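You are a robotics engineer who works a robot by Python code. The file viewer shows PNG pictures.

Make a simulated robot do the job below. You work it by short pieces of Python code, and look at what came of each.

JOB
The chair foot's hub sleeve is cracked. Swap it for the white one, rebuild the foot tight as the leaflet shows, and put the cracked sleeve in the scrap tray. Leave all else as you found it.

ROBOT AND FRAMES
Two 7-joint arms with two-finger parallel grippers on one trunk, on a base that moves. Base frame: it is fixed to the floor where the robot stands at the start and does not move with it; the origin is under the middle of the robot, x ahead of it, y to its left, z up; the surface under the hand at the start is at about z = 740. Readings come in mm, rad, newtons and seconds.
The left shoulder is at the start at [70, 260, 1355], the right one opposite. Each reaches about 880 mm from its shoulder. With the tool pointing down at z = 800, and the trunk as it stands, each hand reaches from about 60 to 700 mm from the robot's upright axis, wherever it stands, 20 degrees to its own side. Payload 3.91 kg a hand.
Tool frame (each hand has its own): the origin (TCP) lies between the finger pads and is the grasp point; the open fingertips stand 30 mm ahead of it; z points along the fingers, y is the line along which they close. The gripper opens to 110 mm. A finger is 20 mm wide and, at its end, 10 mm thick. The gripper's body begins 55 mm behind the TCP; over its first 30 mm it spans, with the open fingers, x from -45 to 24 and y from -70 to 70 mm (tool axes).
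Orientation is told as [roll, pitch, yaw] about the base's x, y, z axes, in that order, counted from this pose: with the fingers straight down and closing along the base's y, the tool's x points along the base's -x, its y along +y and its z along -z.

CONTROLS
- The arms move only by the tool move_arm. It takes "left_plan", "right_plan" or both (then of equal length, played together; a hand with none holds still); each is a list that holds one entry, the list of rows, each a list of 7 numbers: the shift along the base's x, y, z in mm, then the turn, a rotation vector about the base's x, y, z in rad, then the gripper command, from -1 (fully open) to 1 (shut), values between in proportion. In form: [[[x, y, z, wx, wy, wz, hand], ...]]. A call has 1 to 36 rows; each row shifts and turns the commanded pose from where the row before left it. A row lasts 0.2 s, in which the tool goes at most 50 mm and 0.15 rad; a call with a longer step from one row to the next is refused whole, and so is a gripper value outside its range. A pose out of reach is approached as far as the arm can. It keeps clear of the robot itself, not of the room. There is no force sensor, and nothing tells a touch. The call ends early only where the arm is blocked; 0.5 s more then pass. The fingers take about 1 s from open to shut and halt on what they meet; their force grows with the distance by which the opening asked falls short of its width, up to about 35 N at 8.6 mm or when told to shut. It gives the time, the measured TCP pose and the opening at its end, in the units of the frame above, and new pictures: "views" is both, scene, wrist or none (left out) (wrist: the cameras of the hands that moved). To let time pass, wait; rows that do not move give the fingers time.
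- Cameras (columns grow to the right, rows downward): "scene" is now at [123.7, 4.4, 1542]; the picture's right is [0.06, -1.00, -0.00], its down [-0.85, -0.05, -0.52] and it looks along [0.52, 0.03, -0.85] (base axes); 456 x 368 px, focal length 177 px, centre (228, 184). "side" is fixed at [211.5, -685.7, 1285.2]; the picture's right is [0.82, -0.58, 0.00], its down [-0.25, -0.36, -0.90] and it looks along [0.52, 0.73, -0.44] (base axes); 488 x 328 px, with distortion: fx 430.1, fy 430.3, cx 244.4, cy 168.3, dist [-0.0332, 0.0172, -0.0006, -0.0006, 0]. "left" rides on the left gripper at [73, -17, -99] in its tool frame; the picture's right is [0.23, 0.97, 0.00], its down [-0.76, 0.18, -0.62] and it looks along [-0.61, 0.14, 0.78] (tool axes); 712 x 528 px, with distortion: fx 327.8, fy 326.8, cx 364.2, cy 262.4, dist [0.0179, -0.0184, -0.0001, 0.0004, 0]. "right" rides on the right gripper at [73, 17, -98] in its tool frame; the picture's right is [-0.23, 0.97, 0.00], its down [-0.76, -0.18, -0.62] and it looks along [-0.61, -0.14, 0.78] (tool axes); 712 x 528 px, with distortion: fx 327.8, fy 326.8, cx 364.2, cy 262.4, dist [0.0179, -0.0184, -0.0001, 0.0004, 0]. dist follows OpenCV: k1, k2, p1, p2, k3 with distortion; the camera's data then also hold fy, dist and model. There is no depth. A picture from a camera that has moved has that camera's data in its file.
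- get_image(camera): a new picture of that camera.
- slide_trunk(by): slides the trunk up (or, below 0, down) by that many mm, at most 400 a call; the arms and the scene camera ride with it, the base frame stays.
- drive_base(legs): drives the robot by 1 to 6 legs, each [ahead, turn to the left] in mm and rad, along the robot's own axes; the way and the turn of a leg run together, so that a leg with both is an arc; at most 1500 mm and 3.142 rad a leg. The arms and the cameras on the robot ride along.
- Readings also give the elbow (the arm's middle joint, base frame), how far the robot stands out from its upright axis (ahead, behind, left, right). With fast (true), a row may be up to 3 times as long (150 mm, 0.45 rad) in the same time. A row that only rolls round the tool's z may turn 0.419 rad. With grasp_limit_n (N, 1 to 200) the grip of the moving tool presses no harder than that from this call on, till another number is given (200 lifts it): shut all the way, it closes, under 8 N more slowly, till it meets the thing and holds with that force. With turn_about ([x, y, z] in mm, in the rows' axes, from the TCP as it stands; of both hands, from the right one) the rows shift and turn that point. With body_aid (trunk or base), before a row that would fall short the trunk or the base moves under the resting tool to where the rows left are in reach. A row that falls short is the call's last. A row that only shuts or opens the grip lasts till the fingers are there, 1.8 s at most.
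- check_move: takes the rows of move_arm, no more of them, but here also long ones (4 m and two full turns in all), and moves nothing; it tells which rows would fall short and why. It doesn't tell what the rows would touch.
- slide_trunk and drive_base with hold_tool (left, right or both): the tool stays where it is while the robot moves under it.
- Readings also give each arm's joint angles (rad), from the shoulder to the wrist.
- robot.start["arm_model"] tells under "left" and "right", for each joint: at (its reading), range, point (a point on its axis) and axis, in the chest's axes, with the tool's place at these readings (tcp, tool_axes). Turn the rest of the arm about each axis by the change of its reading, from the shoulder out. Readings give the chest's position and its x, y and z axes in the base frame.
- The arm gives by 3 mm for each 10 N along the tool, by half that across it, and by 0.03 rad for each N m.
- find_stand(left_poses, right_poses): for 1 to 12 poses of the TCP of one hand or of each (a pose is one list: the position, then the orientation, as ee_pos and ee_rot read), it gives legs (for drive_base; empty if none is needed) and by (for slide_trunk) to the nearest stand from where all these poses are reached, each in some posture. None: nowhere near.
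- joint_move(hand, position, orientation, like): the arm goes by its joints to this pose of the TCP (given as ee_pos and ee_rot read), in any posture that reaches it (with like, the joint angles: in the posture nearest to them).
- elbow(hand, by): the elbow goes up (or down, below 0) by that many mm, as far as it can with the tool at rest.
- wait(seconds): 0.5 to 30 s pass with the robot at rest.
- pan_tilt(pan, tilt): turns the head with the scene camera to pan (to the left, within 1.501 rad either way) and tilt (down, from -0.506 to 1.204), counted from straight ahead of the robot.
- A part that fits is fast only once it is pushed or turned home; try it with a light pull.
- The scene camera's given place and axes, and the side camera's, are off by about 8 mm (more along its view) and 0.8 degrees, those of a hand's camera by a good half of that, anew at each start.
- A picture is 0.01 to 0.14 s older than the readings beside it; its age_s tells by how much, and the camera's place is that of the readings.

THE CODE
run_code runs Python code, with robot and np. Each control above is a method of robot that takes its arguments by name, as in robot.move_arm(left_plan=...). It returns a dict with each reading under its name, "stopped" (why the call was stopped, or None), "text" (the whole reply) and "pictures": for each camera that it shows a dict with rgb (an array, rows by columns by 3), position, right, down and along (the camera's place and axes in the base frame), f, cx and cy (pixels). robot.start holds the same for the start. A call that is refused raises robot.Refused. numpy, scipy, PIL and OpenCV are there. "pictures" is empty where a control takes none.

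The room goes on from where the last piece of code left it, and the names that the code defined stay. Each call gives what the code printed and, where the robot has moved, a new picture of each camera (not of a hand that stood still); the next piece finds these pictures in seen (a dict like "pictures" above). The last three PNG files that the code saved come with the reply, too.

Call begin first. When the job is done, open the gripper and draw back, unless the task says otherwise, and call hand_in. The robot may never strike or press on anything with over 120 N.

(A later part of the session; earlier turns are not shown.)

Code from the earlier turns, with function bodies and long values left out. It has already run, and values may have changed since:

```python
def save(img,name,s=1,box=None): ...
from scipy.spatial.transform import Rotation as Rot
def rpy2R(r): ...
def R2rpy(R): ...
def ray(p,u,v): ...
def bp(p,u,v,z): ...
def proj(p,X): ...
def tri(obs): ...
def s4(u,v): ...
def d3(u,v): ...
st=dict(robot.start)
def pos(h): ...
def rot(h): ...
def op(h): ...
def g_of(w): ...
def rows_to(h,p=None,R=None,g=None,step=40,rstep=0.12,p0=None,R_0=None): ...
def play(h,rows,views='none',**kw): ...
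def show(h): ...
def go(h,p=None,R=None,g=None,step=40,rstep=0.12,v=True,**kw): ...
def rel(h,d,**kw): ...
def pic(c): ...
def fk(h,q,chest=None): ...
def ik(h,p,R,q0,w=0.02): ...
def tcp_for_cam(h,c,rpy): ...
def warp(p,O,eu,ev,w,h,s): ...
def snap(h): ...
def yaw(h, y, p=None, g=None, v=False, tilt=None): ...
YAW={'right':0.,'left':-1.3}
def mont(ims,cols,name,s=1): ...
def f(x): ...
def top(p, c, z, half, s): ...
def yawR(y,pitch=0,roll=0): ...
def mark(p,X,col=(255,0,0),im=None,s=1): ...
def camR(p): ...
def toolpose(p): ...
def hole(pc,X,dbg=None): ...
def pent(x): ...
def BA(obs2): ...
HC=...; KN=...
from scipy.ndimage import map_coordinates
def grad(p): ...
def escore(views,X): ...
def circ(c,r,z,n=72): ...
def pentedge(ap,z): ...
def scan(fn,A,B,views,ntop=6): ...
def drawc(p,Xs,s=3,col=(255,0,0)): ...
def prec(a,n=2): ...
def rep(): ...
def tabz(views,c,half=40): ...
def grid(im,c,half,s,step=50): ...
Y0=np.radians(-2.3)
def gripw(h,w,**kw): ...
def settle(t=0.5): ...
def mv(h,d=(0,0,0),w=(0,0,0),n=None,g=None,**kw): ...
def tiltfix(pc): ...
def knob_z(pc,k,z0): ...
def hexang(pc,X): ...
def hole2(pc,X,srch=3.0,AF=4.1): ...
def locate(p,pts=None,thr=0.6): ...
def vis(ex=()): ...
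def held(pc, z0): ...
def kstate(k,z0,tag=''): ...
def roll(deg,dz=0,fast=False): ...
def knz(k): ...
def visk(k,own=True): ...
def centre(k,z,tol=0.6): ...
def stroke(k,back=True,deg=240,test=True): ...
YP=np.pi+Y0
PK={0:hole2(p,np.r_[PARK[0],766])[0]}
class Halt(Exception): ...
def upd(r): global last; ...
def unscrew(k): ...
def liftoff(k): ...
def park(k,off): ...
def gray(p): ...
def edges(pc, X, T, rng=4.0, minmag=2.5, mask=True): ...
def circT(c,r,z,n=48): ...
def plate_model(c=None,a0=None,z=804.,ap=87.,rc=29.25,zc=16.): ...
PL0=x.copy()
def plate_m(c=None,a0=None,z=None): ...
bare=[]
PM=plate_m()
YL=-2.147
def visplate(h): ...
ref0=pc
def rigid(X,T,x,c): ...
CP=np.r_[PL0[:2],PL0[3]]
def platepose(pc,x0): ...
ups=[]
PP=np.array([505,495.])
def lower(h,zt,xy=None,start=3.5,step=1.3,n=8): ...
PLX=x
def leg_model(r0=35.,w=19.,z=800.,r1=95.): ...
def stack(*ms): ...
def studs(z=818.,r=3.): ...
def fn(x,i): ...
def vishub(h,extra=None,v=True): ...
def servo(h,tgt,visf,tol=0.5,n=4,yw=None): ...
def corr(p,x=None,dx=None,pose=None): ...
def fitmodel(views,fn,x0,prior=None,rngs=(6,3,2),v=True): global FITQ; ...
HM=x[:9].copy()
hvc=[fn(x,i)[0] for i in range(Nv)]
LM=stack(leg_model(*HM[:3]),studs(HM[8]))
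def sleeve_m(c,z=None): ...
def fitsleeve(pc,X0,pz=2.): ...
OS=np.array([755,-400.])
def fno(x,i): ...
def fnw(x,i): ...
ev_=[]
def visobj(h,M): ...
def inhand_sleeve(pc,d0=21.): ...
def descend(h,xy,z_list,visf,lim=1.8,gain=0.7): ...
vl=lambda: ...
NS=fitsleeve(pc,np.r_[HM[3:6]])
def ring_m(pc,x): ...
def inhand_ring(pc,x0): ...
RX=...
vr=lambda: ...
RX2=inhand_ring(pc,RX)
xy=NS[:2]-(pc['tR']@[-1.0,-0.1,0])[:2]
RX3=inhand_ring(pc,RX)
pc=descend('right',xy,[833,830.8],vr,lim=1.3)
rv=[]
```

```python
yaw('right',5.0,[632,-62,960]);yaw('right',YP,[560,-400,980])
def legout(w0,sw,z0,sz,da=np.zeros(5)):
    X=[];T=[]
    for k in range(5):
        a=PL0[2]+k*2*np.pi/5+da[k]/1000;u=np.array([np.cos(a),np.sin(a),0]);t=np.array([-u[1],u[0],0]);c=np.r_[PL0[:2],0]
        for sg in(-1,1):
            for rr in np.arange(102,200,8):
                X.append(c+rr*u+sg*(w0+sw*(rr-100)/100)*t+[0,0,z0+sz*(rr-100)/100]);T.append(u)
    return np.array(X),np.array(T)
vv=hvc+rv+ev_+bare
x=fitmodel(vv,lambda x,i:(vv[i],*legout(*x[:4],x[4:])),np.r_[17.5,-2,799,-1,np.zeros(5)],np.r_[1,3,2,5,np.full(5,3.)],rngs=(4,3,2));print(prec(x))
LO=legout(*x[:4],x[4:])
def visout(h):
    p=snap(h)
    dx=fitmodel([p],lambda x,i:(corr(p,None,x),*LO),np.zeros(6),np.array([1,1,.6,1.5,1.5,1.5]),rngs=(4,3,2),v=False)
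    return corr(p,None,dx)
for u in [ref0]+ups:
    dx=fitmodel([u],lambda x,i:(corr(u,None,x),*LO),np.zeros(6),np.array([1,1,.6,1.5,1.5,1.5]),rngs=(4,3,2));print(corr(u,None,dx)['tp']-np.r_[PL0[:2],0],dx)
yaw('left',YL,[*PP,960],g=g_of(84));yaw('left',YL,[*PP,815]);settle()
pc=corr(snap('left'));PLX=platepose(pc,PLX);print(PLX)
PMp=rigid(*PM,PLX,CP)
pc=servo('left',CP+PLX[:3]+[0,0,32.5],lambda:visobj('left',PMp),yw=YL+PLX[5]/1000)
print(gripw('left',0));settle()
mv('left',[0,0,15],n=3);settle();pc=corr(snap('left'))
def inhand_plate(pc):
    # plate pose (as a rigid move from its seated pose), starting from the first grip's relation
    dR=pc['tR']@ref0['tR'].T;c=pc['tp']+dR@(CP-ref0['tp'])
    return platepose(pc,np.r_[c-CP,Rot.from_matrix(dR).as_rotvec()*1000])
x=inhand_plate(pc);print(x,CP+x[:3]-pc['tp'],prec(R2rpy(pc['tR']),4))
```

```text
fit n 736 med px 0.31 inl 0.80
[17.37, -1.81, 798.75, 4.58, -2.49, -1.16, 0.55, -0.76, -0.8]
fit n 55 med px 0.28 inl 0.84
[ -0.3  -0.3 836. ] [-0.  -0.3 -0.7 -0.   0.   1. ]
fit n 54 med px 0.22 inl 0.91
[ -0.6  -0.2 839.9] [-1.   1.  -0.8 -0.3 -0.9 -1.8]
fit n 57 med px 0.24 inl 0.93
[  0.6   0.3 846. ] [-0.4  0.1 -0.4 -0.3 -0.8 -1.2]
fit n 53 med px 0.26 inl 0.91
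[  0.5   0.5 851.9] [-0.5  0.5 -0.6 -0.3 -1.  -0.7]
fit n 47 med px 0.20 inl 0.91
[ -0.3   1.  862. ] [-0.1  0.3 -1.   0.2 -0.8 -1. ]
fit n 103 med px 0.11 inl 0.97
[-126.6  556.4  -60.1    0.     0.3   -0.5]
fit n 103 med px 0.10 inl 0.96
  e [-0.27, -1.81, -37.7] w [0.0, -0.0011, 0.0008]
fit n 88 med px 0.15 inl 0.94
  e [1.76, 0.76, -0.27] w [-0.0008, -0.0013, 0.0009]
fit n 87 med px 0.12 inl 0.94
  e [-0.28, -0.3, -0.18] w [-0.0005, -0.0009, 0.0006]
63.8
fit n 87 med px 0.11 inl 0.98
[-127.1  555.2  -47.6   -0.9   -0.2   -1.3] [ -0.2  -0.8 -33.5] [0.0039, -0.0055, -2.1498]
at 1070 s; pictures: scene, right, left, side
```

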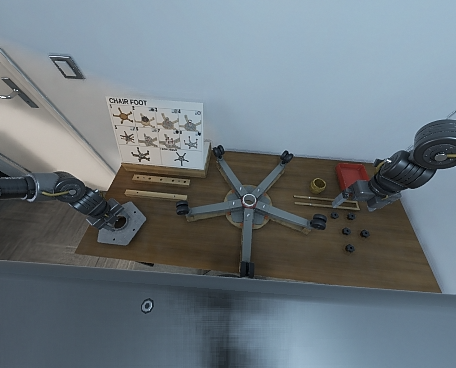

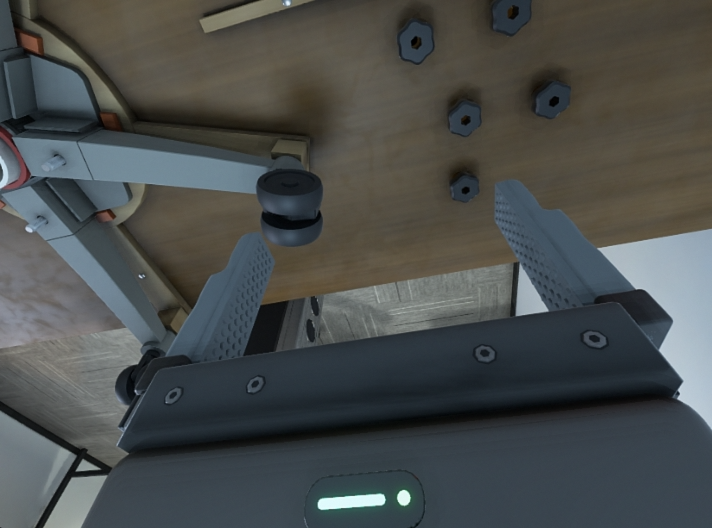

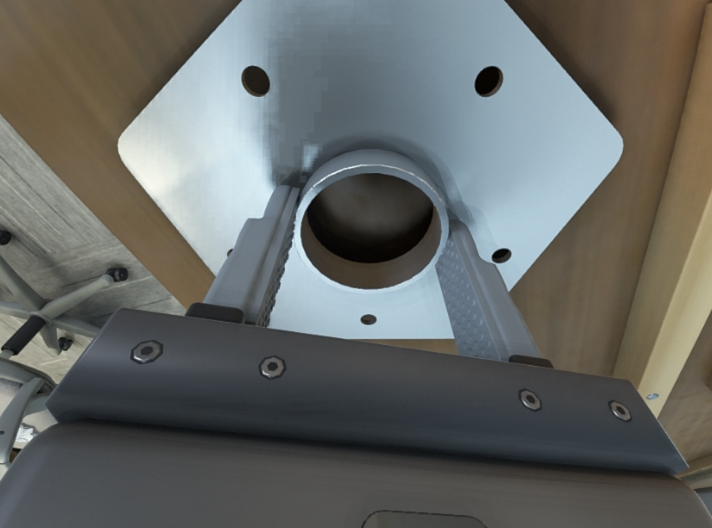

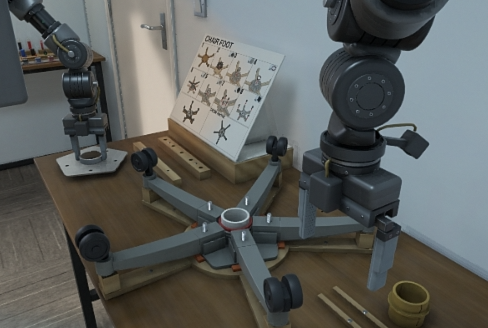

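```python
yaw('left',YL,[*PP,970]);yaw('left',YL,[632,-62,970]);yaw('left',YL,[632,-62,875]);settle()
def pstate():
    global fitmodel
    pc=visout('left');q=FITQ
    dR=pc['tR']@ref0['tR'].T;c=pc['tp']+dR@(CP-ref0['tp'])
    x=fitmodel([pc],lambda x,i:(pc,*rigid(*PM,x,CP)),np.r_[c-CP,Rot.from_matrix(dR).as_rotvec()*1000],np.array([5,5,5,50,50,50.]),rngs=(5,3,2),v=False)
    print('  plate',prec(x),'tool',prec(pc['tp']-np.r_[PL0[:2],0],1),'q %.2f %.2f'%(q,FITQ),op('left'))
    return pc,x
for it in range(6):
    pc,x=pstate();e=np.array([0,0,20.5])-x[:3];w=-x[3:]/1000
    if np.linalg.norm(e[:2])<0.4 and abs(e[2])<1 and np.linalg.norm(w)<0.004: break
    mv('left',e,w if np.linalg.norm(w)>0.003 else (0,0,0),n=2);settle()
pc,x=pstate()
save(drawc(pc,[studs(HM[8])[0],LO[0]],3,(255,0,0)),'a.png',1,(450,50,1800,1080))
```

```text
plate [2.14, -0.2, 36.43, 6.45, 1.48, 4.39] tool [2.4, 0.4, 874.1] q 0.89 0.93 63.8
  plate [-0.68, -0.83, 20.79, -2.5, 2.51, -3.67] tool [-0.4, 0.1, 858.5] q 0.87 0.91 63.8
  plate [-0.2, -0.03, 21.7, -1.83, -5.58, 5.63] tool [-0.2, 0.9, 859.4] q 0.84 0.91 63.8
  plate [-0.07, 0.6, 20.31, 7.57, 2.94, -3.99] tool [0.2, 1.2, 858.0] q 0.94 0.92 63.8
  plate [0.12, -0.32, 20.36, -1.07, 4.66, -3.97] tool [0.5, 0.5, 858.1] q 0.90 0.92 63.8
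  plate [0.33, -0.59, 20.02, 0.12, -4.26, 5.12] tool [0.4, 0.2, 857.7] q 0.94 0.93 63.8
  plate [-0.5, 0.03, 20.62, -0.23, -4.55, 5.2] tool [-0.5, 0.9, 858.3] q 0.92 0.92 63.8
at 1084 s; pictures: scene, left, side, a.png
```

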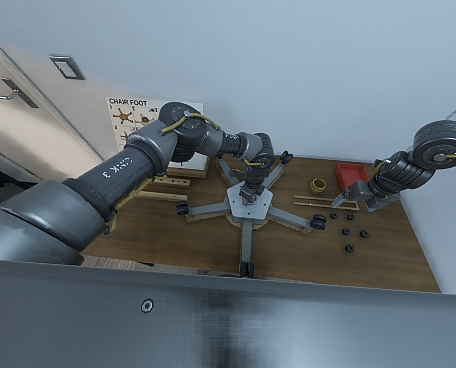

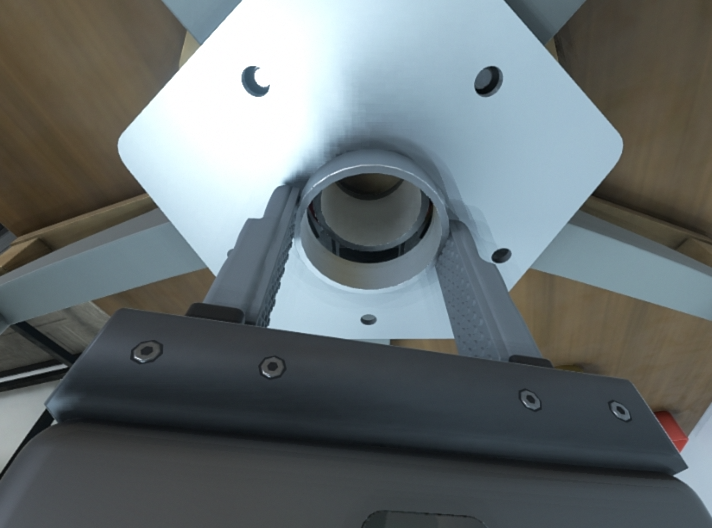

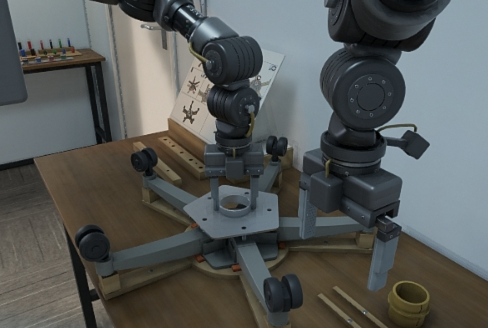

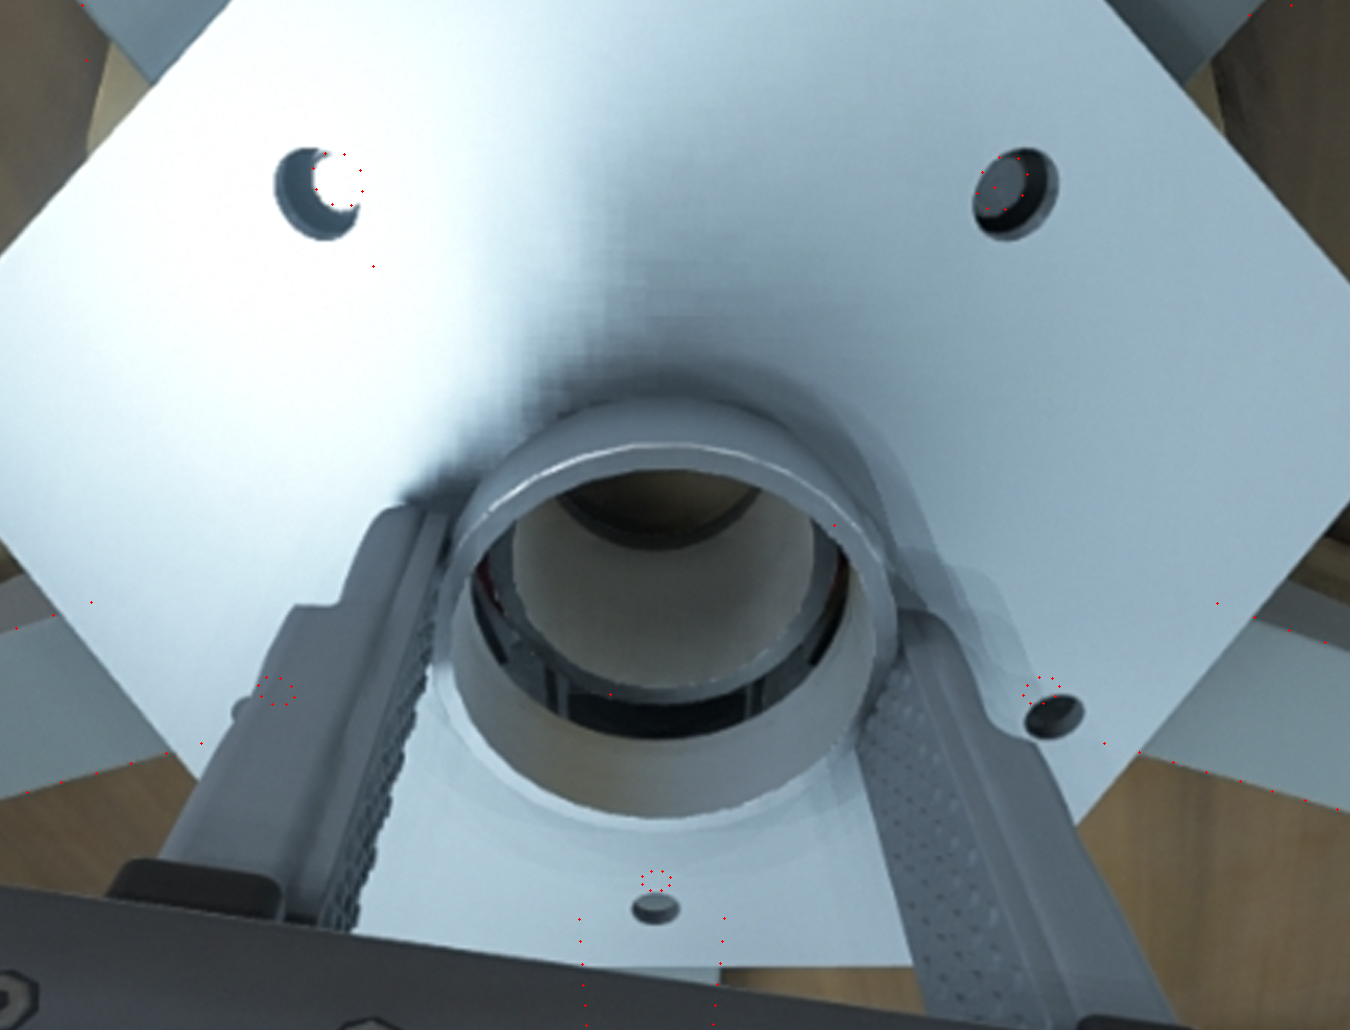

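```python
zc=x[2]
for z in (18,16,14,11.5,9,7,5,3,1,-1,-2.5):
    e=-x[:2]*0.7
    mv('left',[e[0],e[1],z-zc],n=2);zc=z;settle();print(z,end='');pc,x=pstate()
    if x[2]-z>1.9: print('held up');break
```

```text
18  plate [0.11, -0.14, 18.26, 0.12, -3.79, 4.47] tool [0.2, 0.7, 856.0] q 0.92 0.90 63.8
16  plate [-0.15, -0.16, 16.17, 0.3, -4.63, 4.99] tool [-0.1, 0.6, 853.9] q 0.83 0.91 63.8
14  plate [-0.17, 0.96, 14.52, -0.09, -4.08, 4.95] tool [-0.1, 1.8, 852.3] q 0.87 0.91 63.8
11.5  plate [0.01, -0.7, 11.68, 0.64, -5.02, 5.42] tool [0.0, 0.1, 849.4] q 0.89 0.92 63.8
9  plate [-0.41, -0.27, 9.23, 0.68, -4.74, 5.03] tool [-0.4, 0.5, 847.0] q 0.89 0.91 63.8
7  plate [0.12, -0.53, 7.68, 0.38, -4.63, 5.49] tool [0.2, 0.3, 845.4] q 0.91 0.92 63.8
5  plate [-0.47, 0.35, 6.24, 0.54, -5.07, 4.99] tool [-0.4, 1.2, 844.0] q 0.89 0.91 63.8
3  plate [-0.17, -0.11, 3.66, 0.55, -5.31, 5.64] tool [-0.1, 0.7, 841.4] q 0.85 0.91 63.8
1  plate [0.7, 0.4, 2.02, 0.3, -4.26, 5.32] tool [0.8, 1.2, 839.8] q 0.85 0.88 63.8
-1  plate [0.35, -0.11, -0.73, 0.34, -3.9, 5.44] tool [0.4, 0.7, 837.0] q 0.89 0.91 63.8
-2.5  plate [0.41, -0.16, -1.28, -1.69, -0.14, 5.53] tool [0.6, 0.7, 836.5] q 0.81 0.91 63.8
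at 1097 s; pictures: scene, left, side
```

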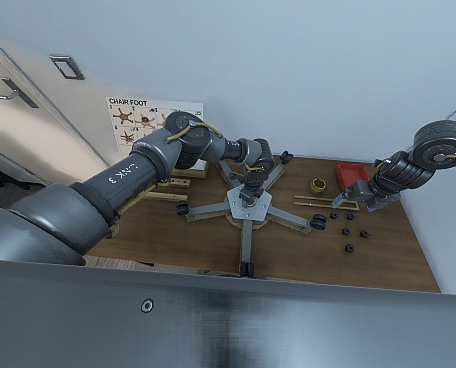

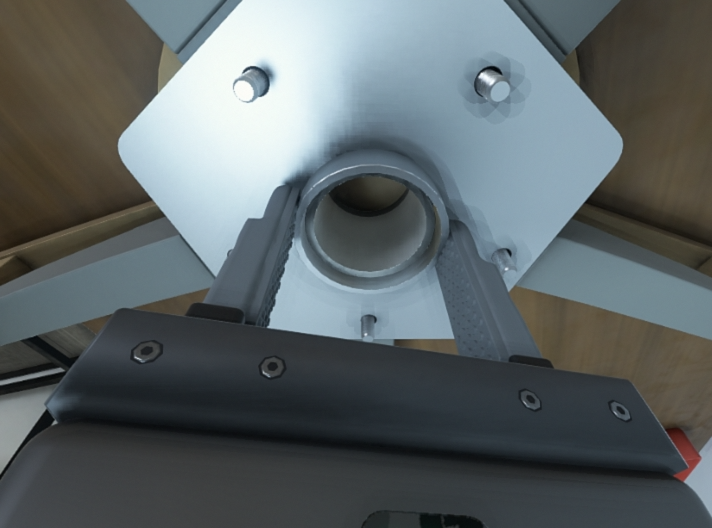

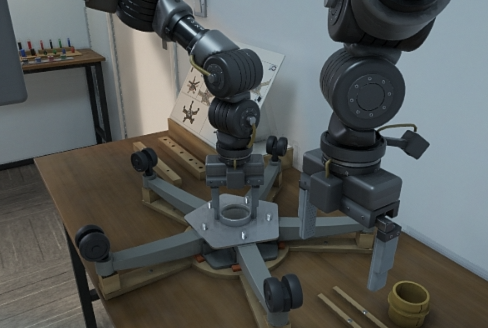

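```python
mv('left',[0,0,1.2]);gripw('left',68);gripw('left',86);mv('left',[0,0,40])
yaw('left',YL,[632,-62,970],g=-1);yaw('left',-1.57,[520,400,1000])
yaw('right',YP,[632,-62,960])
pv=[]
for y in (YP,1.3,4.9):
    yaw('right',y,[632,-62,895]);settle();pv.append(snap('right'))
SL=stack(studs(HM[8]),LO)
def fnp(x,i): return (corr(pv[i],None,x[6+6*i:12+6*i]),*stack(rigid(*PM,x[:6],CP),SL))
x=fitmodel(pv,fnp,np.zeros(24),np.r_[2,2,2,20,20,20,np.tile([.8,.8,.6,1.5,1.5,1.5],3)],rngs=(4,3,2));print(prec(x[:6]));print(x[6:].reshape(-1,6))
PX=x[:6].copy();pvc=[fnp(x,i)[0] for i in range(3)]
def fnb(x,i): return (corr(bare[i],None,x[6+6*i:12+6*i]),*stack(rigid(*PM,x[:6],CP),SL))
xb=fitmodel(bare,fnb,np.zeros(24),np.r_[2,2,2,20,20,20,np.tile([.8,.8,.6,1.5,1.5,1.5],3)],rngs=(4,3,2));print('before',prec(xb[:6]))
PM2=stack(rigid(*PM,PX,CP),studs(HM[8]))
mont([top(b,HC,804,110,3) for b in pvc[:2]],2,'a.png')
```

```text
fit n 658 med px 0.20 inl 0.89
[0.35, 0.64, -0.76, 0.36, 0.63, 0.42]
[[ 0.2  0.3 -0.4 -0.5  0.3 -1.5]
 [ 0.4  0.2 -0.1 -0.6  0.2 -1.1]
 [ 0.2  0.9 -0.2  0.9 -0.2 -0.9]]
fit n 670 med px 0.18 inl 0.90
before [0.15, -0.13, -0.75, -0.24, 0.76, -0.99]
at 1118 s; pictures: scene, right, left, side, a.png
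```

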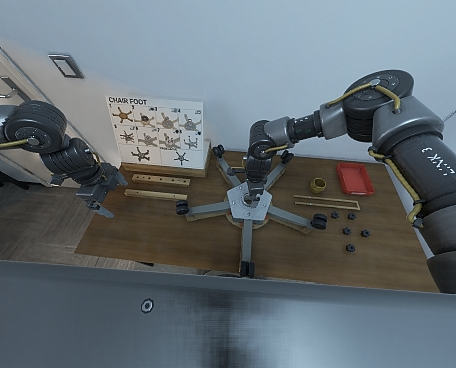

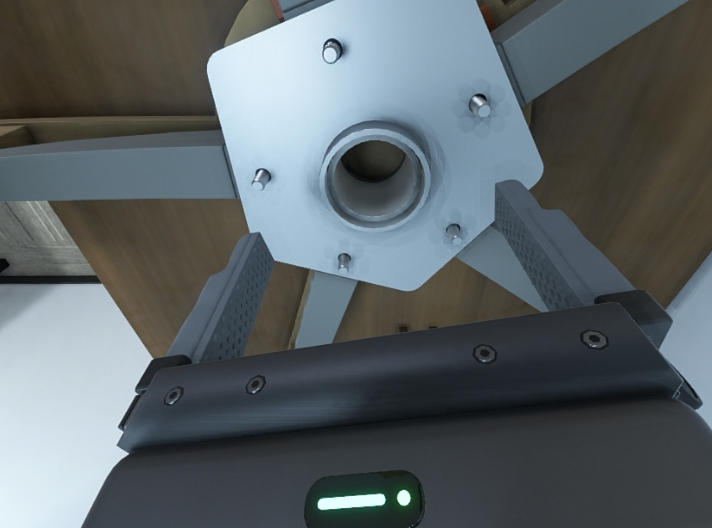

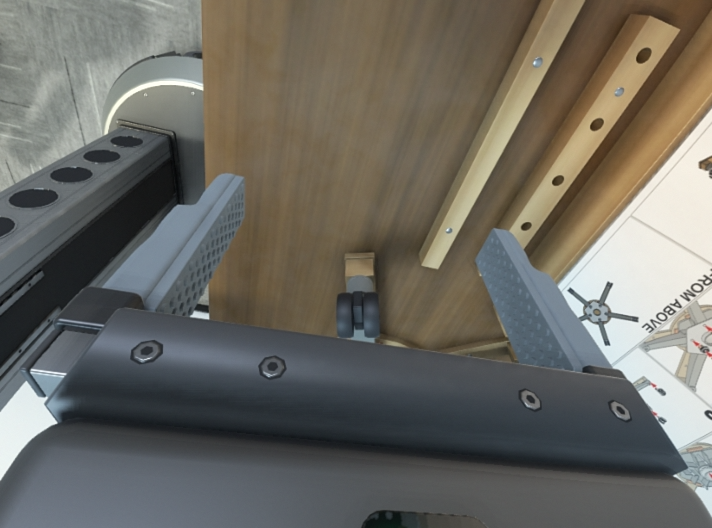

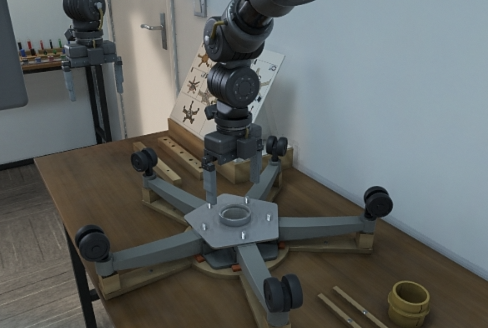

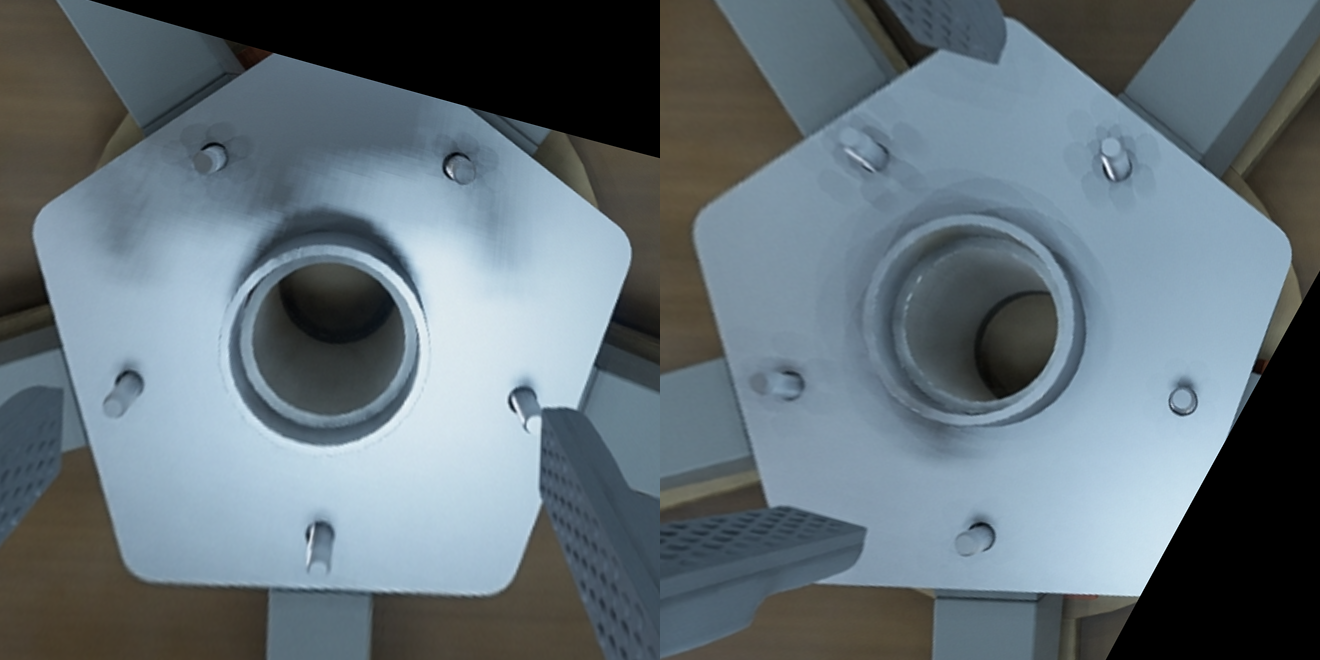

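```python
PM2=(PM2[0]+[0,0,0.75],PM2[1])
def model_now():
    X,T=rigid(*PM,PX,CP);ms=[(X+[0,0,.75],T)]
    for k in range(5):
        if not NUT[k]: ms.append(circT(KN[k],3.,HM[8]+.75,8))
    return stack(*ms)
NUT={k:False for k in range(5)}
def vp():
    p=snap('right');M=model_now()
    dx=fitmodel([p],lambda x,i:(corr(p,None,x),*M),np.zeros(6),np.array([1,1,.7,1.5,1.5,1.5]),rngs=(4,3,2),v=False)
    return corr(p,None,dx)
ZN=766.5;DZ=13.3
def nut_in_tool(pc,dz=DZ):
    X=pc['tp']+pc['tR']@[0,0,dz];r=hole2(pc,X)
    yw=np.degrees(R2rpy(pc['tR'])[2])
    return pc['tR'].T@(r[0]-pc['tp']),r[1],(r[2]-yw+30)%60-30
def picknut(k):
    yaw('right',YAW['right'],np.r_[pos('right')[:2],940],g=g_of(46))
    yaw('right',YP,[600,-200,940]);yaw('right',YP,[PK[k][0],PK[k][1],940]);yaw('right',YP,[PK[k][0],PK[k][1],815]);settle()
    pc=corr(snap('right'));r=hole2(pc,np.r_[PK[k][:2],ZN]);print('nut',r)
    assert r[1]>0.6
    X=r[0];mv('right',np.r_[X[:2],ZN+DZ]-pc['tp'],tiltfix(pc),n=4)
    zs=[];dzc=0
    for it in range(5):
        settle();pc=corr(snap('right'));zs.append(pc['tp'][2]-dzc);z=np.mean(zs)+dzc
        pc=corr(pc,None,np.r_[0,0,z-pc['tp'][2],0,0,0])
        r=hole2(pc,np.r_[pc['tp'][:2],ZN]);e=np.r_[r[0][:2],ZN+DZ]-pc['tp'];print('  e',prec(e),round(r[1],2),prec(tiltfix(pc),4))
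        if it>0 and np.linalg.norm(e[:2])<0.45 and abs(e[2])<0.8: break
        if it<4: mv('right',e*0.8);dzc+=e[2]*0.8
    dz=pc['tp'][2]-ZN
    gripw('right',0);mv('right',[0,0,25],n=3);settle();pc=corr(snap('right'));t,sc,a=nut_in_tool(pc,dz);print('held',prec(t),round(sc,2),round(a,1),op('right'))
    return t
YE=Y0+np.radians(300)
def tostud(k,t):
    yaw('right',YP,np.r_[pos('right')[:2],940]);yaw('right',YP,[600,-200,940])
    yaw('right',YE,[KN[k][0],KN[k][1],940]);yaw('right',YE,[KN[k][0],KN[k][1],880]);settle()
    pc=vp();xy=KN[k][:2]-(pc['tR']@t)[:2]
    pc=servo('right',[*xy,818+27.5+t[2]+3],vp,tol=0.5,n=5)
    return xy,pc
t=picknut(0)
xy,pc=tostud(0,t);print(FITQ)
save(drawc(pc,[model_now()[0]],3),'a.png',1,(700,200,1900,1000))
```

```text
nut (array([ 605.5, -450.6,  766.5]), np.float64(1.1761352278292179), np.float64(-3.2179640535085348))
  e [-0.94, -0.21, -1.0] 1.14 [-0.0008, -0.0024, -0.0]
  e [-0.07, 0.89, -0.08] 1.15 [-0.0005, -0.0027, -0.0]
  e [-0.14, -0.08, 0.0] 1.14 [-0.0, -0.0029, -0.0]
held [0.31, 0.09, 13.29] 1.18 -0.5 30.4
  e [-1.13, -1.59, -18.35] w [-0.0004, 0.0023, 0.0]
  e [0.37, 1.37, 0.19] w [-0.0008, 0.002, 0.0]
  e [0.18, -0.29, 0.35] w [-0.0013, 0.0014, 0.0]
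0.8582089552238806
at 1143 s; pictures: scene, right, side, a.png
```

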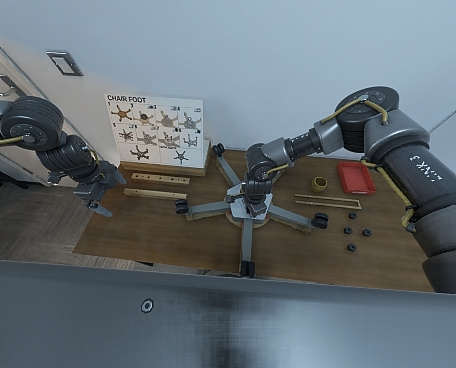

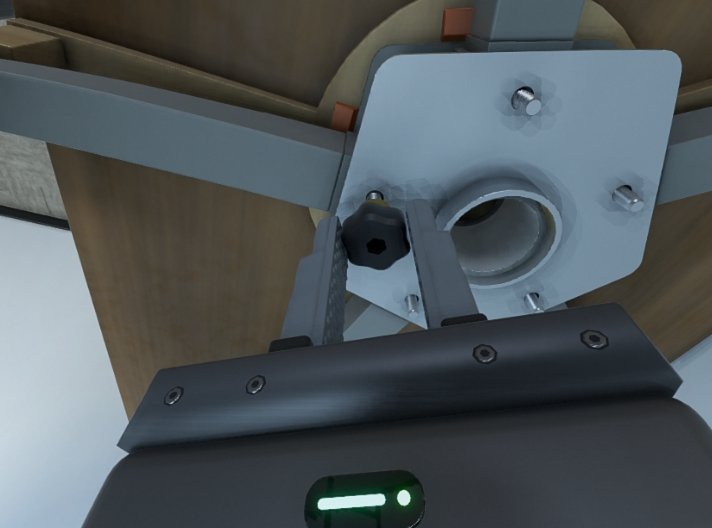

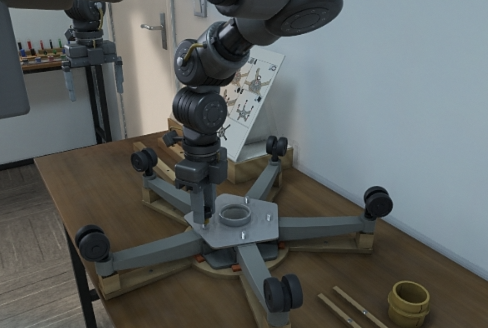

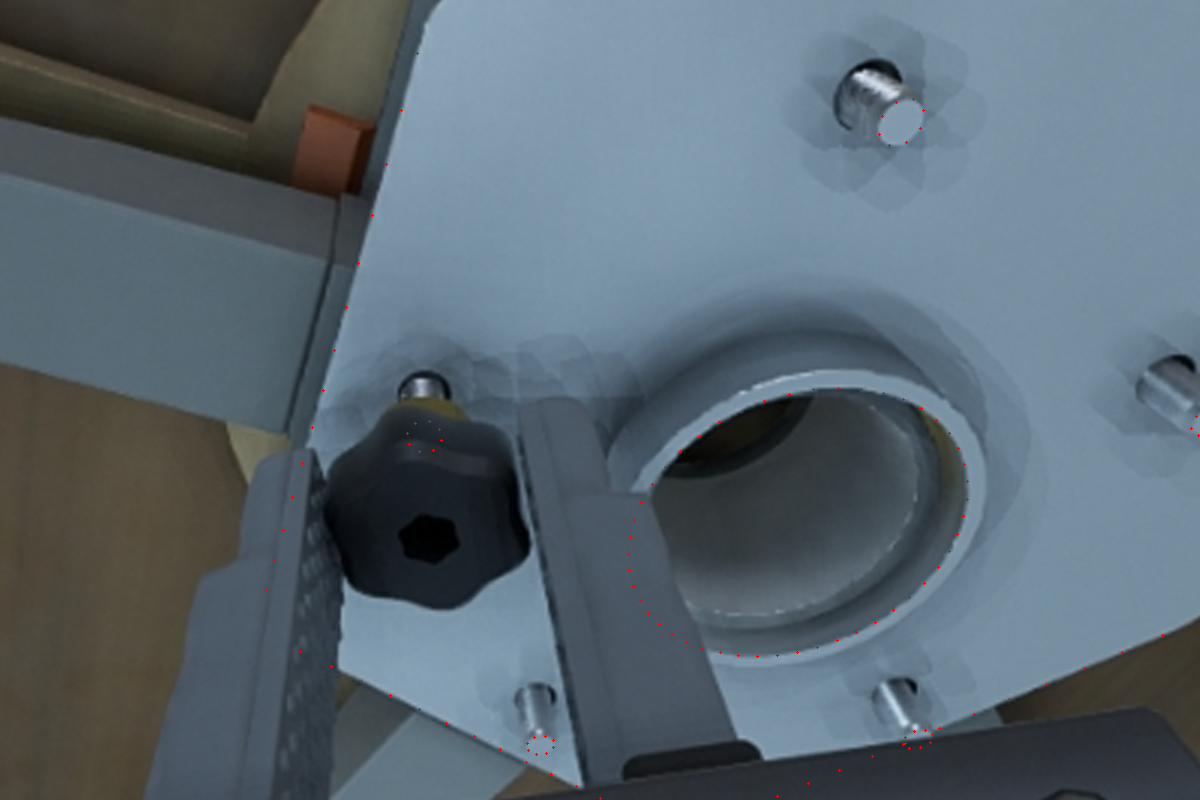

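```python
NUT[0]=True
pc=descend('right',xy,[860,858,856,854,852,850.5,849,847.5,846],vp,lim=1.5)
print(nut_in_tool(pc,t[2]))
```

```text
cmd 860.0 [0.03, -0.57, 861.18] [0.002, -0.0, -1.088] q 0.89 30.4
  cmd 858.0 [0.56, 0.05, 858.65] [0.002, -0.001, -1.088] q 0.91 30.4
  cmd 856.0 [-0.19, 0.33, 856.21] [0.002, -0.0, -1.088] q 0.93 30.4
  cmd 854.0 [0.43, -0.12, 854.61] [0.002, -0.0, -1.088] q 0.91 30.4
  cmd 852.0 [-0.37, 0.04, 852.4] [0.002, -0.001, -1.089] q 0.89 30.4
  cmd 850.5 [-0.3, 0.15, 851.14] [0.003, -0.0, -1.088] q 0.90 30.4
  cmd 849.0 [-0.1, 0.03, 850.09] [0.002, 0.0, -1.089] q 0.87 30.4
  cmd 847.5 [-0.06, 0.02, 850.03] [0.002, -0.001, -1.089] q 0.85 30.4
  held up
(array([ 0.3,  0.1, 13.3]), np.float64(1.14304884771506), np.float64(0.8012338017420575))
at 1153 s; pictures: scene, right, side
```

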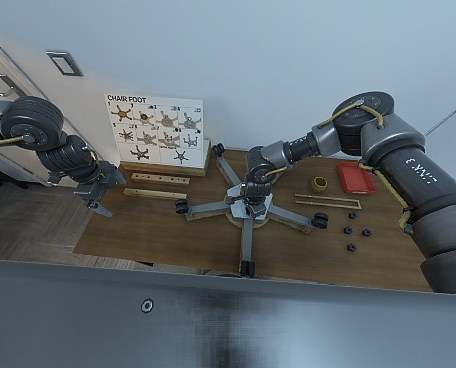

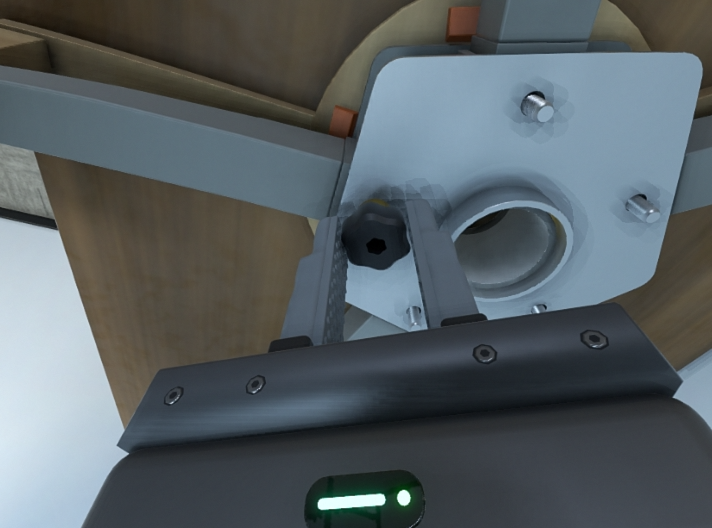

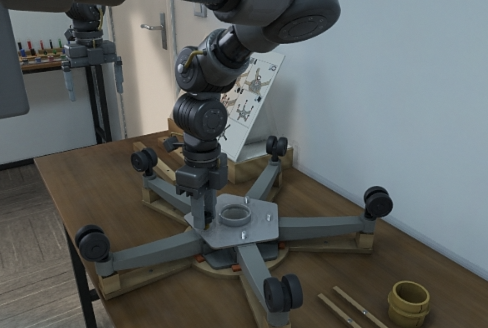

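```python
def nutz(k,z0,tag='',pc=None):
    pc=vp() if pc is None else pc
    q=FITQ;z=z0
    for it in range(2):
        r=hole2(pc,np.r_[KN[k][:2],z]);o=pc['position'];d=r[0]-o
        tt=((KN[k][:2]-o[:2])@d[:2])/(d[:2]@d[:2]);X=o+tt*d;z=X[2]
    a=hexfine(pc,X);yw=np.degrees(R2rpy(pc['tR'])[2])
    print(tag,'tool',prec(pc['tp']-np.r_[KN[k][:2],0],1),'yaw %.1f'%yw,'nut z %.2f side %.2f'%(z,np.linalg.norm(X[:2]-KN[k][:2])),'sc %.2f q %.2f'%(r[1],q),'hex %.1f rel %.1f'%(a,(a-yw+30)%60-30),'open',op('right'))
    return pc,z,a
def hexfine(pc,X):
    s=8;half=9
    g=np.log(top(pc,X,X[2],half,s).astype(float).sum(2)+20)
    a=np.linspace(0,2*np.pi,180,endpoint=False);t=0
    for rr in (4.1,4.35,4.6):
        v=map_coordinates(g,[half*s-rr*s*np.cos(a),half*s-rr*s*np.sin(a)],order=1);t=t+np.sum(-v*np.exp(6j*a))
    return np.degrees(np.angle(t))/6
DOWN={k:0 for k in range(5)}
pc,z,a=nutz(0,836.7,'start')
mv('right',[0,0,0.7])
for i in range(2):
    roll(-120,-0.33);DOWN[0]+=120;settle();pc,z,a=nutz(0,z,'in %d'%DOWN[0])
mv('right',[0,0,4.5]);settle();pc,z2,a=nutz(0,z,'pull')
mv('right',[0,0,-3]);settle();pc,z,a=nutz(0,z,'back')
```

```text
start tool [-0.0, -0.3, 850.0] yaw -62.4 nut z 836.67 side 0.10 sc 1.14 q 0.86 hex -1.0 rel 1.4 open 30.4
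in 120 tool [-0.1, -0.1, 849.7] yaw 177.5 nut z 836.09 side 0.18 sc 0.87 q 0.69 hex -2.2 rel 0.3 open 30.4
in 240 tool [0.1, -0.2, 849.3] yaw 57.8 nut z 835.53 side 0.20 sc 1.18 q 0.83 hex -1.2 rel 1.0 open 30.4
pull tool [0.2, -0.2, 849.5] yaw 57.8 nut z 835.71 side 0.22 sc 1.20 q 0.80 hex -1.3 rel 0.9 open 30.4
back tool [0.1, -0.2, 849.4] yaw 57.8 nut z 835.66 side 0.19 sc 1.19 q 0.83 hex -1.1 rel 1.1 open 30.4
at 1163 s; pictures: scene, right, side
```

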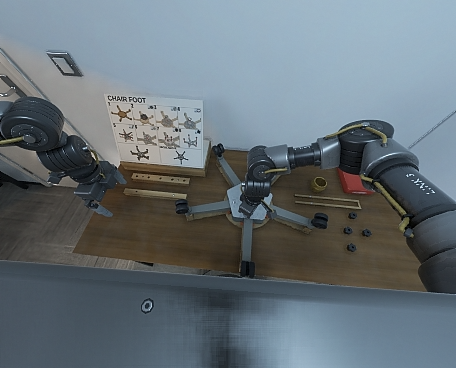

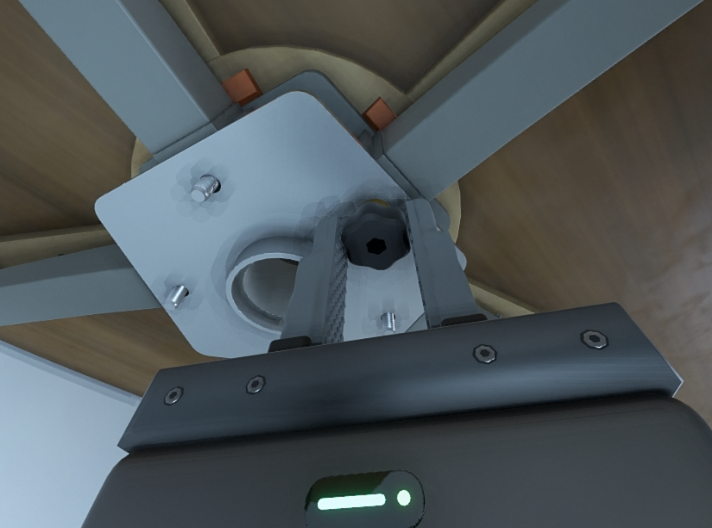

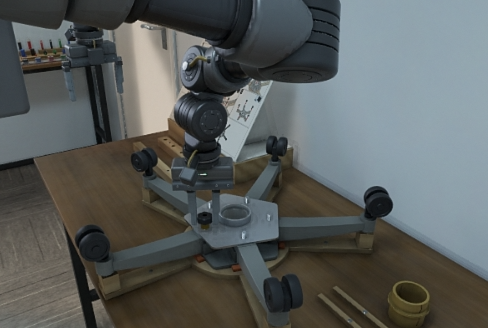

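```python
def centre2(k,z,tol=0.55):
    for it in range(4):
        settle();pc=vp();e=np.r_[KN[k][:2],z]-pc['tp']
        if np.linalg.norm(e[:2])<tol and abs(e[2])<0.9: break
        w=tiltfix(pc)
        if it<3: mv('right',e*0.8,w*0.5 if np.linalg.norm(w)>0.009 else (0,0,0))
    return pc
def regrip(k,z,a=None,ytop=None):
    gripw('right',42)
    ytop=YE if ytop is None else ytop
    if a is not None:   # line the jaws up with the flats
        d=(a-np.degrees(ytop)+30)%60-30; ytop=ytop+np.radians(d)
    roll(np.degrees(ytop-YAW['right']));centre2(k,z+DZ);gripw('right',0)
def instroke(k,z,deg=240):
    regrip(k,z);roll(-deg,-deg/360);DOWN[k]+=deg;settle();return nutz(k,z-deg/360,'in %d'%DOWN[k])
for i in range(4): pc,z,a=instroke(0,z)
regrip(0,z)
def creep(k,z,step,n,stoplag=None):
    settle();pc,z,a=nutz(k,z,'grip');y0=st['right_ee_rot'][2];rel0=(a-np.degrees(R2rpy(pc['tR'])[2])+30)%60-30;o0=op('right')
    for i in range(n):
        roll(-step,-step/360);DOWN[k]+=step;settle()
        lag=np.degrees((st['right_ee_rot'][2]-(y0-np.radians(step*(i+1)))+np.pi)%(2*np.pi)-np.pi)
        pc,z,a=nutz(k,z,'in %d lag %.2f'%(DOWN[k],lag))
        rel=(a-np.degrees(R2rpy(pc['tR'])[2])-rel0+30)%60-30
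        if lag>0.9 or rel>5 or op('right')>o0+0.6: return True,z,a
    return False,z,a
hit,z,a=creep(0,z,20,12)
```

```text
in 480 tool [0.5, -0.2, 848.1] yaw 57.7 nut z 835.05 side 0.44 sc 1.20 q 0.78 hex -1.0 rel 1.3 open 30.3
in 720 tool [-0.2, -0.9, 848.3] yaw 57.7 nut z 833.80 side 0.34 sc 1.20 q 0.79 hex -1.5 rel 0.9 open 30.5
in 960 tool [-0.1, -0.3, 846.5] yaw 57.6 nut z 833.71 side 0.02 sc 1.19 q 0.78 hex -1.5 rel 0.9 open 30.6
in 1200 tool [0.2, 0.3, 846.5] yaw 57.7 nut z 832.83 side 0.07 sc 1.16 q 0.83 hex -1.3 rel 1.0 open 30.4
grip tool [-0.3, 0.3, 846.5] yaw -62.3 nut z 832.20 side 0.07 sc 1.14 q 0.88 hex -1.2 rel 1.1 open 30.4
in 1220 lag 0.00 tool [-0.2, 0.4, 846.5] yaw -82.3 nut z 832.24 side 0.02 sc 1.17 q 0.85 hex -21.3 rel 0.9 open 30.4
in 1240 lag -0.11 tool [-0.1, 0.5, 846.5] yaw -102.4 nut z 832.16 side 0.05 sc 1.18 q 0.95 hex 18.5 rel 1.0 open 30.4
in 1260 lag -0.16 tool [0.1, 0.5, 846.5] yaw -122.4 nut z 832.06 side 0.09 sc 1.18 q 0.91 hex -1.5 rel 0.9 open 30.4
in 1280 lag 0.30 tool [0.2, 0.5, 846.5] yaw -142.0 nut z 832.10 side 0.09 sc 1.17 q 0.85 hex -20.8 rel 1.2 open 30.4
in 1300 lag 0.13 tool [0.2, 0.4, 846.4] yaw -162.2 nut z 832.22 side 0.15 sc 1.08 q 0.68 hex 19.0 rel 1.2 open 30.4
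in 1320 lag -0.10 tool [0.6, 0.2, 846.5] yaw 177.6 nut z 831.87 side 0.16 sc 0.92 q 0.73 hex -1.5 rel 0.9 open 30.4
in 1340 lag 0.19 tool [0.4, 0.0, 846.3] yaw 157.8 nut z 832.10 side 0.06 sc 1.08 q 0.77 hex -21.0 rel 1.2 open 30.4
in 1360 lag -0.04 tool [0.1, -0.0, 845.9] yaw 137.8 nut z 831.95 side 0.16 sc 1.03 q 0.65 hex 18.4 rel 0.6 open 30.4
in 1380 lag -0.03 tool [0.4, -0.3, 846.3] yaw 117.6 nut z 832.00 side 0.06 sc 1.06 q 0.88 hex -1.3 rel 1.2 open 30.4
in 1400 lag 0.08 tool [0.4, 0.2, 846.0] yaw 97.8 nut z 832.45 side 0.15 sc 1.09 q 0.69 hex -20.7 rel 1.5 open 30.4
in 1420 lag -0.20 tool [0.2, 0.1, 846.1] yaw 77.6 nut z 832.54 side 0.00 sc 1.13 q 0.91 hex 19.2 rel 1.6 open 30.4
in 1440 lag 0.21 tool [0.0, 0.2, 846.2] yaw 57.9 nut z 832.66 side 0.28 sc 1.19 q 0.84 hex -0.9 rel 1.2 open 30.4
at 1257 s; pictures: scene, right, side
```

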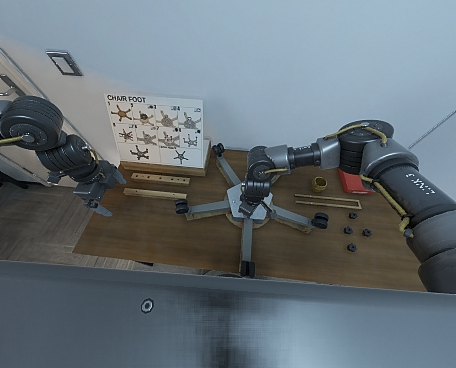

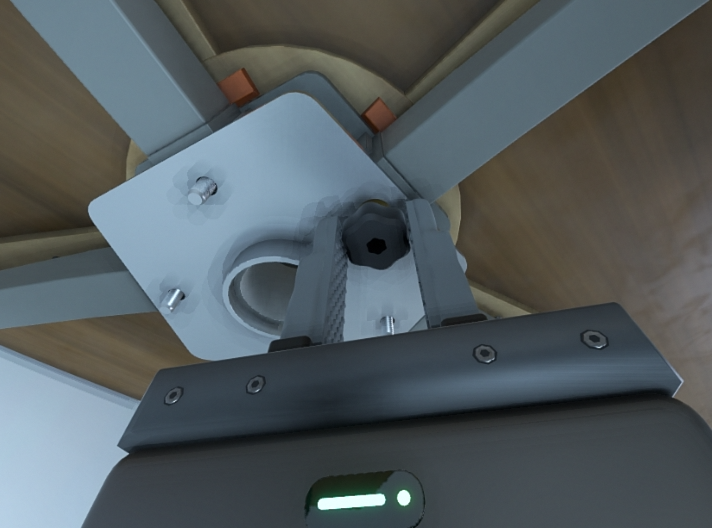

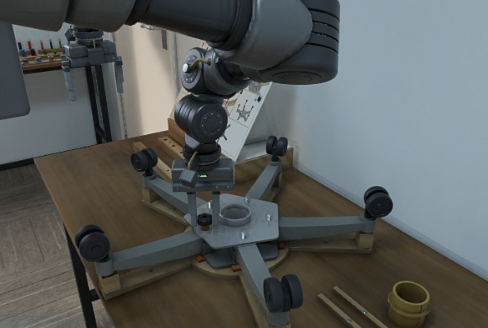

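```python
regrip(0,831.8)
hit,z,a=creep(0,831.8,15,16);print(hit)
```

```text
grip tool [0.3, 0.1, 845.1] yaw -62.2 nut z 830.83 side 0.36 sc 1.13 q 0.85 hex -0.9 rel 1.3 open 30.7
in 1455 lag 0.27 tool [0.2, -0.0, 845.0] yaw -76.9 nut z 830.85 side 0.18 sc 1.15 q 0.78 hex -15.9 rel 1.0 open 30.7
in 1470 lag -0.02 tool [0.1, -0.0, 845.1] yaw -92.1 nut z 830.82 side 0.07 sc 1.20 q 0.85 hex 28.7 rel 0.8 open 30.7
in 1485 lag -0.03 tool [0.0, 0.2, 845.2] yaw -107.1 nut z 830.70 side 0.06 sc 1.16 q 0.93 hex 13.6 rel 0.8 open 30.7
in 1500 lag 0.18 tool [-2.6, -0.2, 843.7] yaw -122.0 nut z 832.10 side 1.80 sc 1.12 q 0.53 hex -1.1 rel 1.0 open 30.7
in 1515 lag 0.17 tool [-0.4, 0.2, 845.1] yaw -137.0 nut z 831.04 side 0.38 sc 1.19 q 0.78 hex -16.3 rel 0.7 open 30.7
in 1530 lag 0.33 tool [-0.5, 0.2, 845.4] yaw -151.8 nut z 831.09 side 0.41 sc 1.16 q 0.73 hex -28.8 rel 3.0 open 30.7
in 1545 lag -0.20 tool [-0.3, 0.4, 845.4] yaw -167.3 nut z 831.13 side 0.57 sc 1.00 q 0.77 hex -29.0 rel 18.3 open 28.9
True
at 1277 s; pictures: scene, right, side
```

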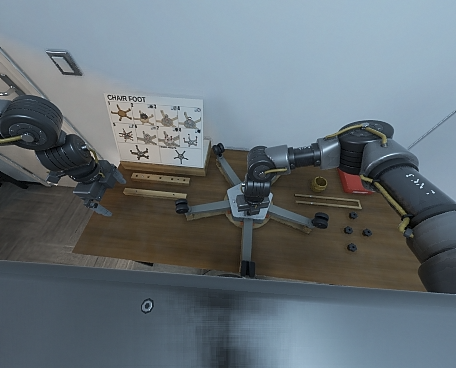

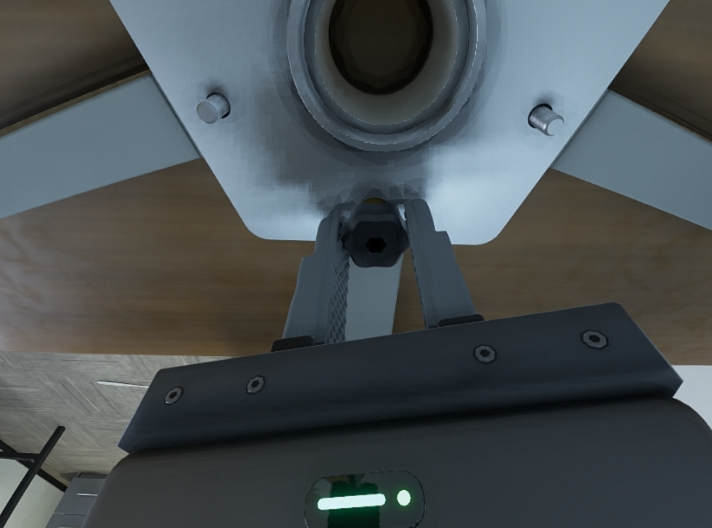

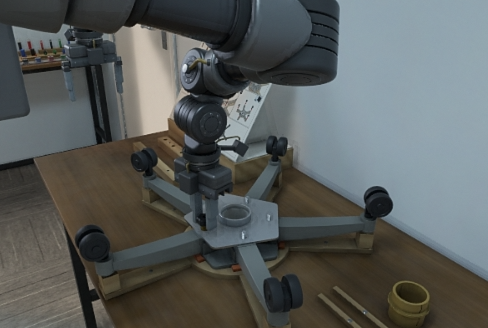

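```python
def creep2(k,z,step,n):
    y0=st['right_ee_rot'][2];out=[]
    for i in range(n):
        roll(-step,0);DOWN[k]+=step;settle()
        lag=np.degrees((st['right_ee_rot'][2]-(y0-np.radians(step*(i+1)))+np.pi)%(2*np.pi)-np.pi)
        pc,_,a=nutz(k,z,'in %d lag %.2f'%(DOWN[k],lag));out.append((lag,a,op('right')))
        if lag>2.5: break
    return out
o=creep2(0,831.3,5,7)
```

```text
in 1550 lag 0.02 tool [-0.6, 0.4, 845.4] yaw -172.3 nut z 831.16 side 0.55 sc 0.98 q 0.70 hex -29.4 rel 22.9 open 28.0
in 1555 lag 0.03 tool [-0.1, 0.5, 845.6] yaw -177.3 nut z 831.16 side 0.62 sc 0.93 q 0.72 hex -28.7 rel 28.7 open 26.8
in 1560 lag 0.38 tool [-0.2, 0.5, 845.6] yaw 178.1 nut z 831.27 side 0.63 sc 0.87 q 0.72 hex 27.8 rel 29.8 open 26.5
in 1565 lag 0.51 tool [-0.6, 0.6, 845.4] yaw 173.1 nut z 831.63 side 0.56 sc 0.88 q 0.67 hex 22.5 rel 29.4 open 26.5
in 1570 lag 0.52 tool [-0.4, 0.7, 845.4] yaw 168.2 nut z 831.47 side 0.64 sc 0.88 q 0.73 hex 17.7 rel 29.5 open 26.5
in 1575 lag 0.31 tool [-0.4, 1.0, 845.4] yaw 162.9 nut z 831.74 side 0.81 sc 0.96 q 0.68 hex 13.0 rel -29.9 open 26.5
in 1580 lag 0.55 tool [-0.4, 1.0, 845.4] yaw 158.3 nut z 831.89 side 0.73 sc 0.99 q 0.67 hex 8.2 rel 29.9 open 26.5
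at 1284 s; pictures: scene, right, side
```

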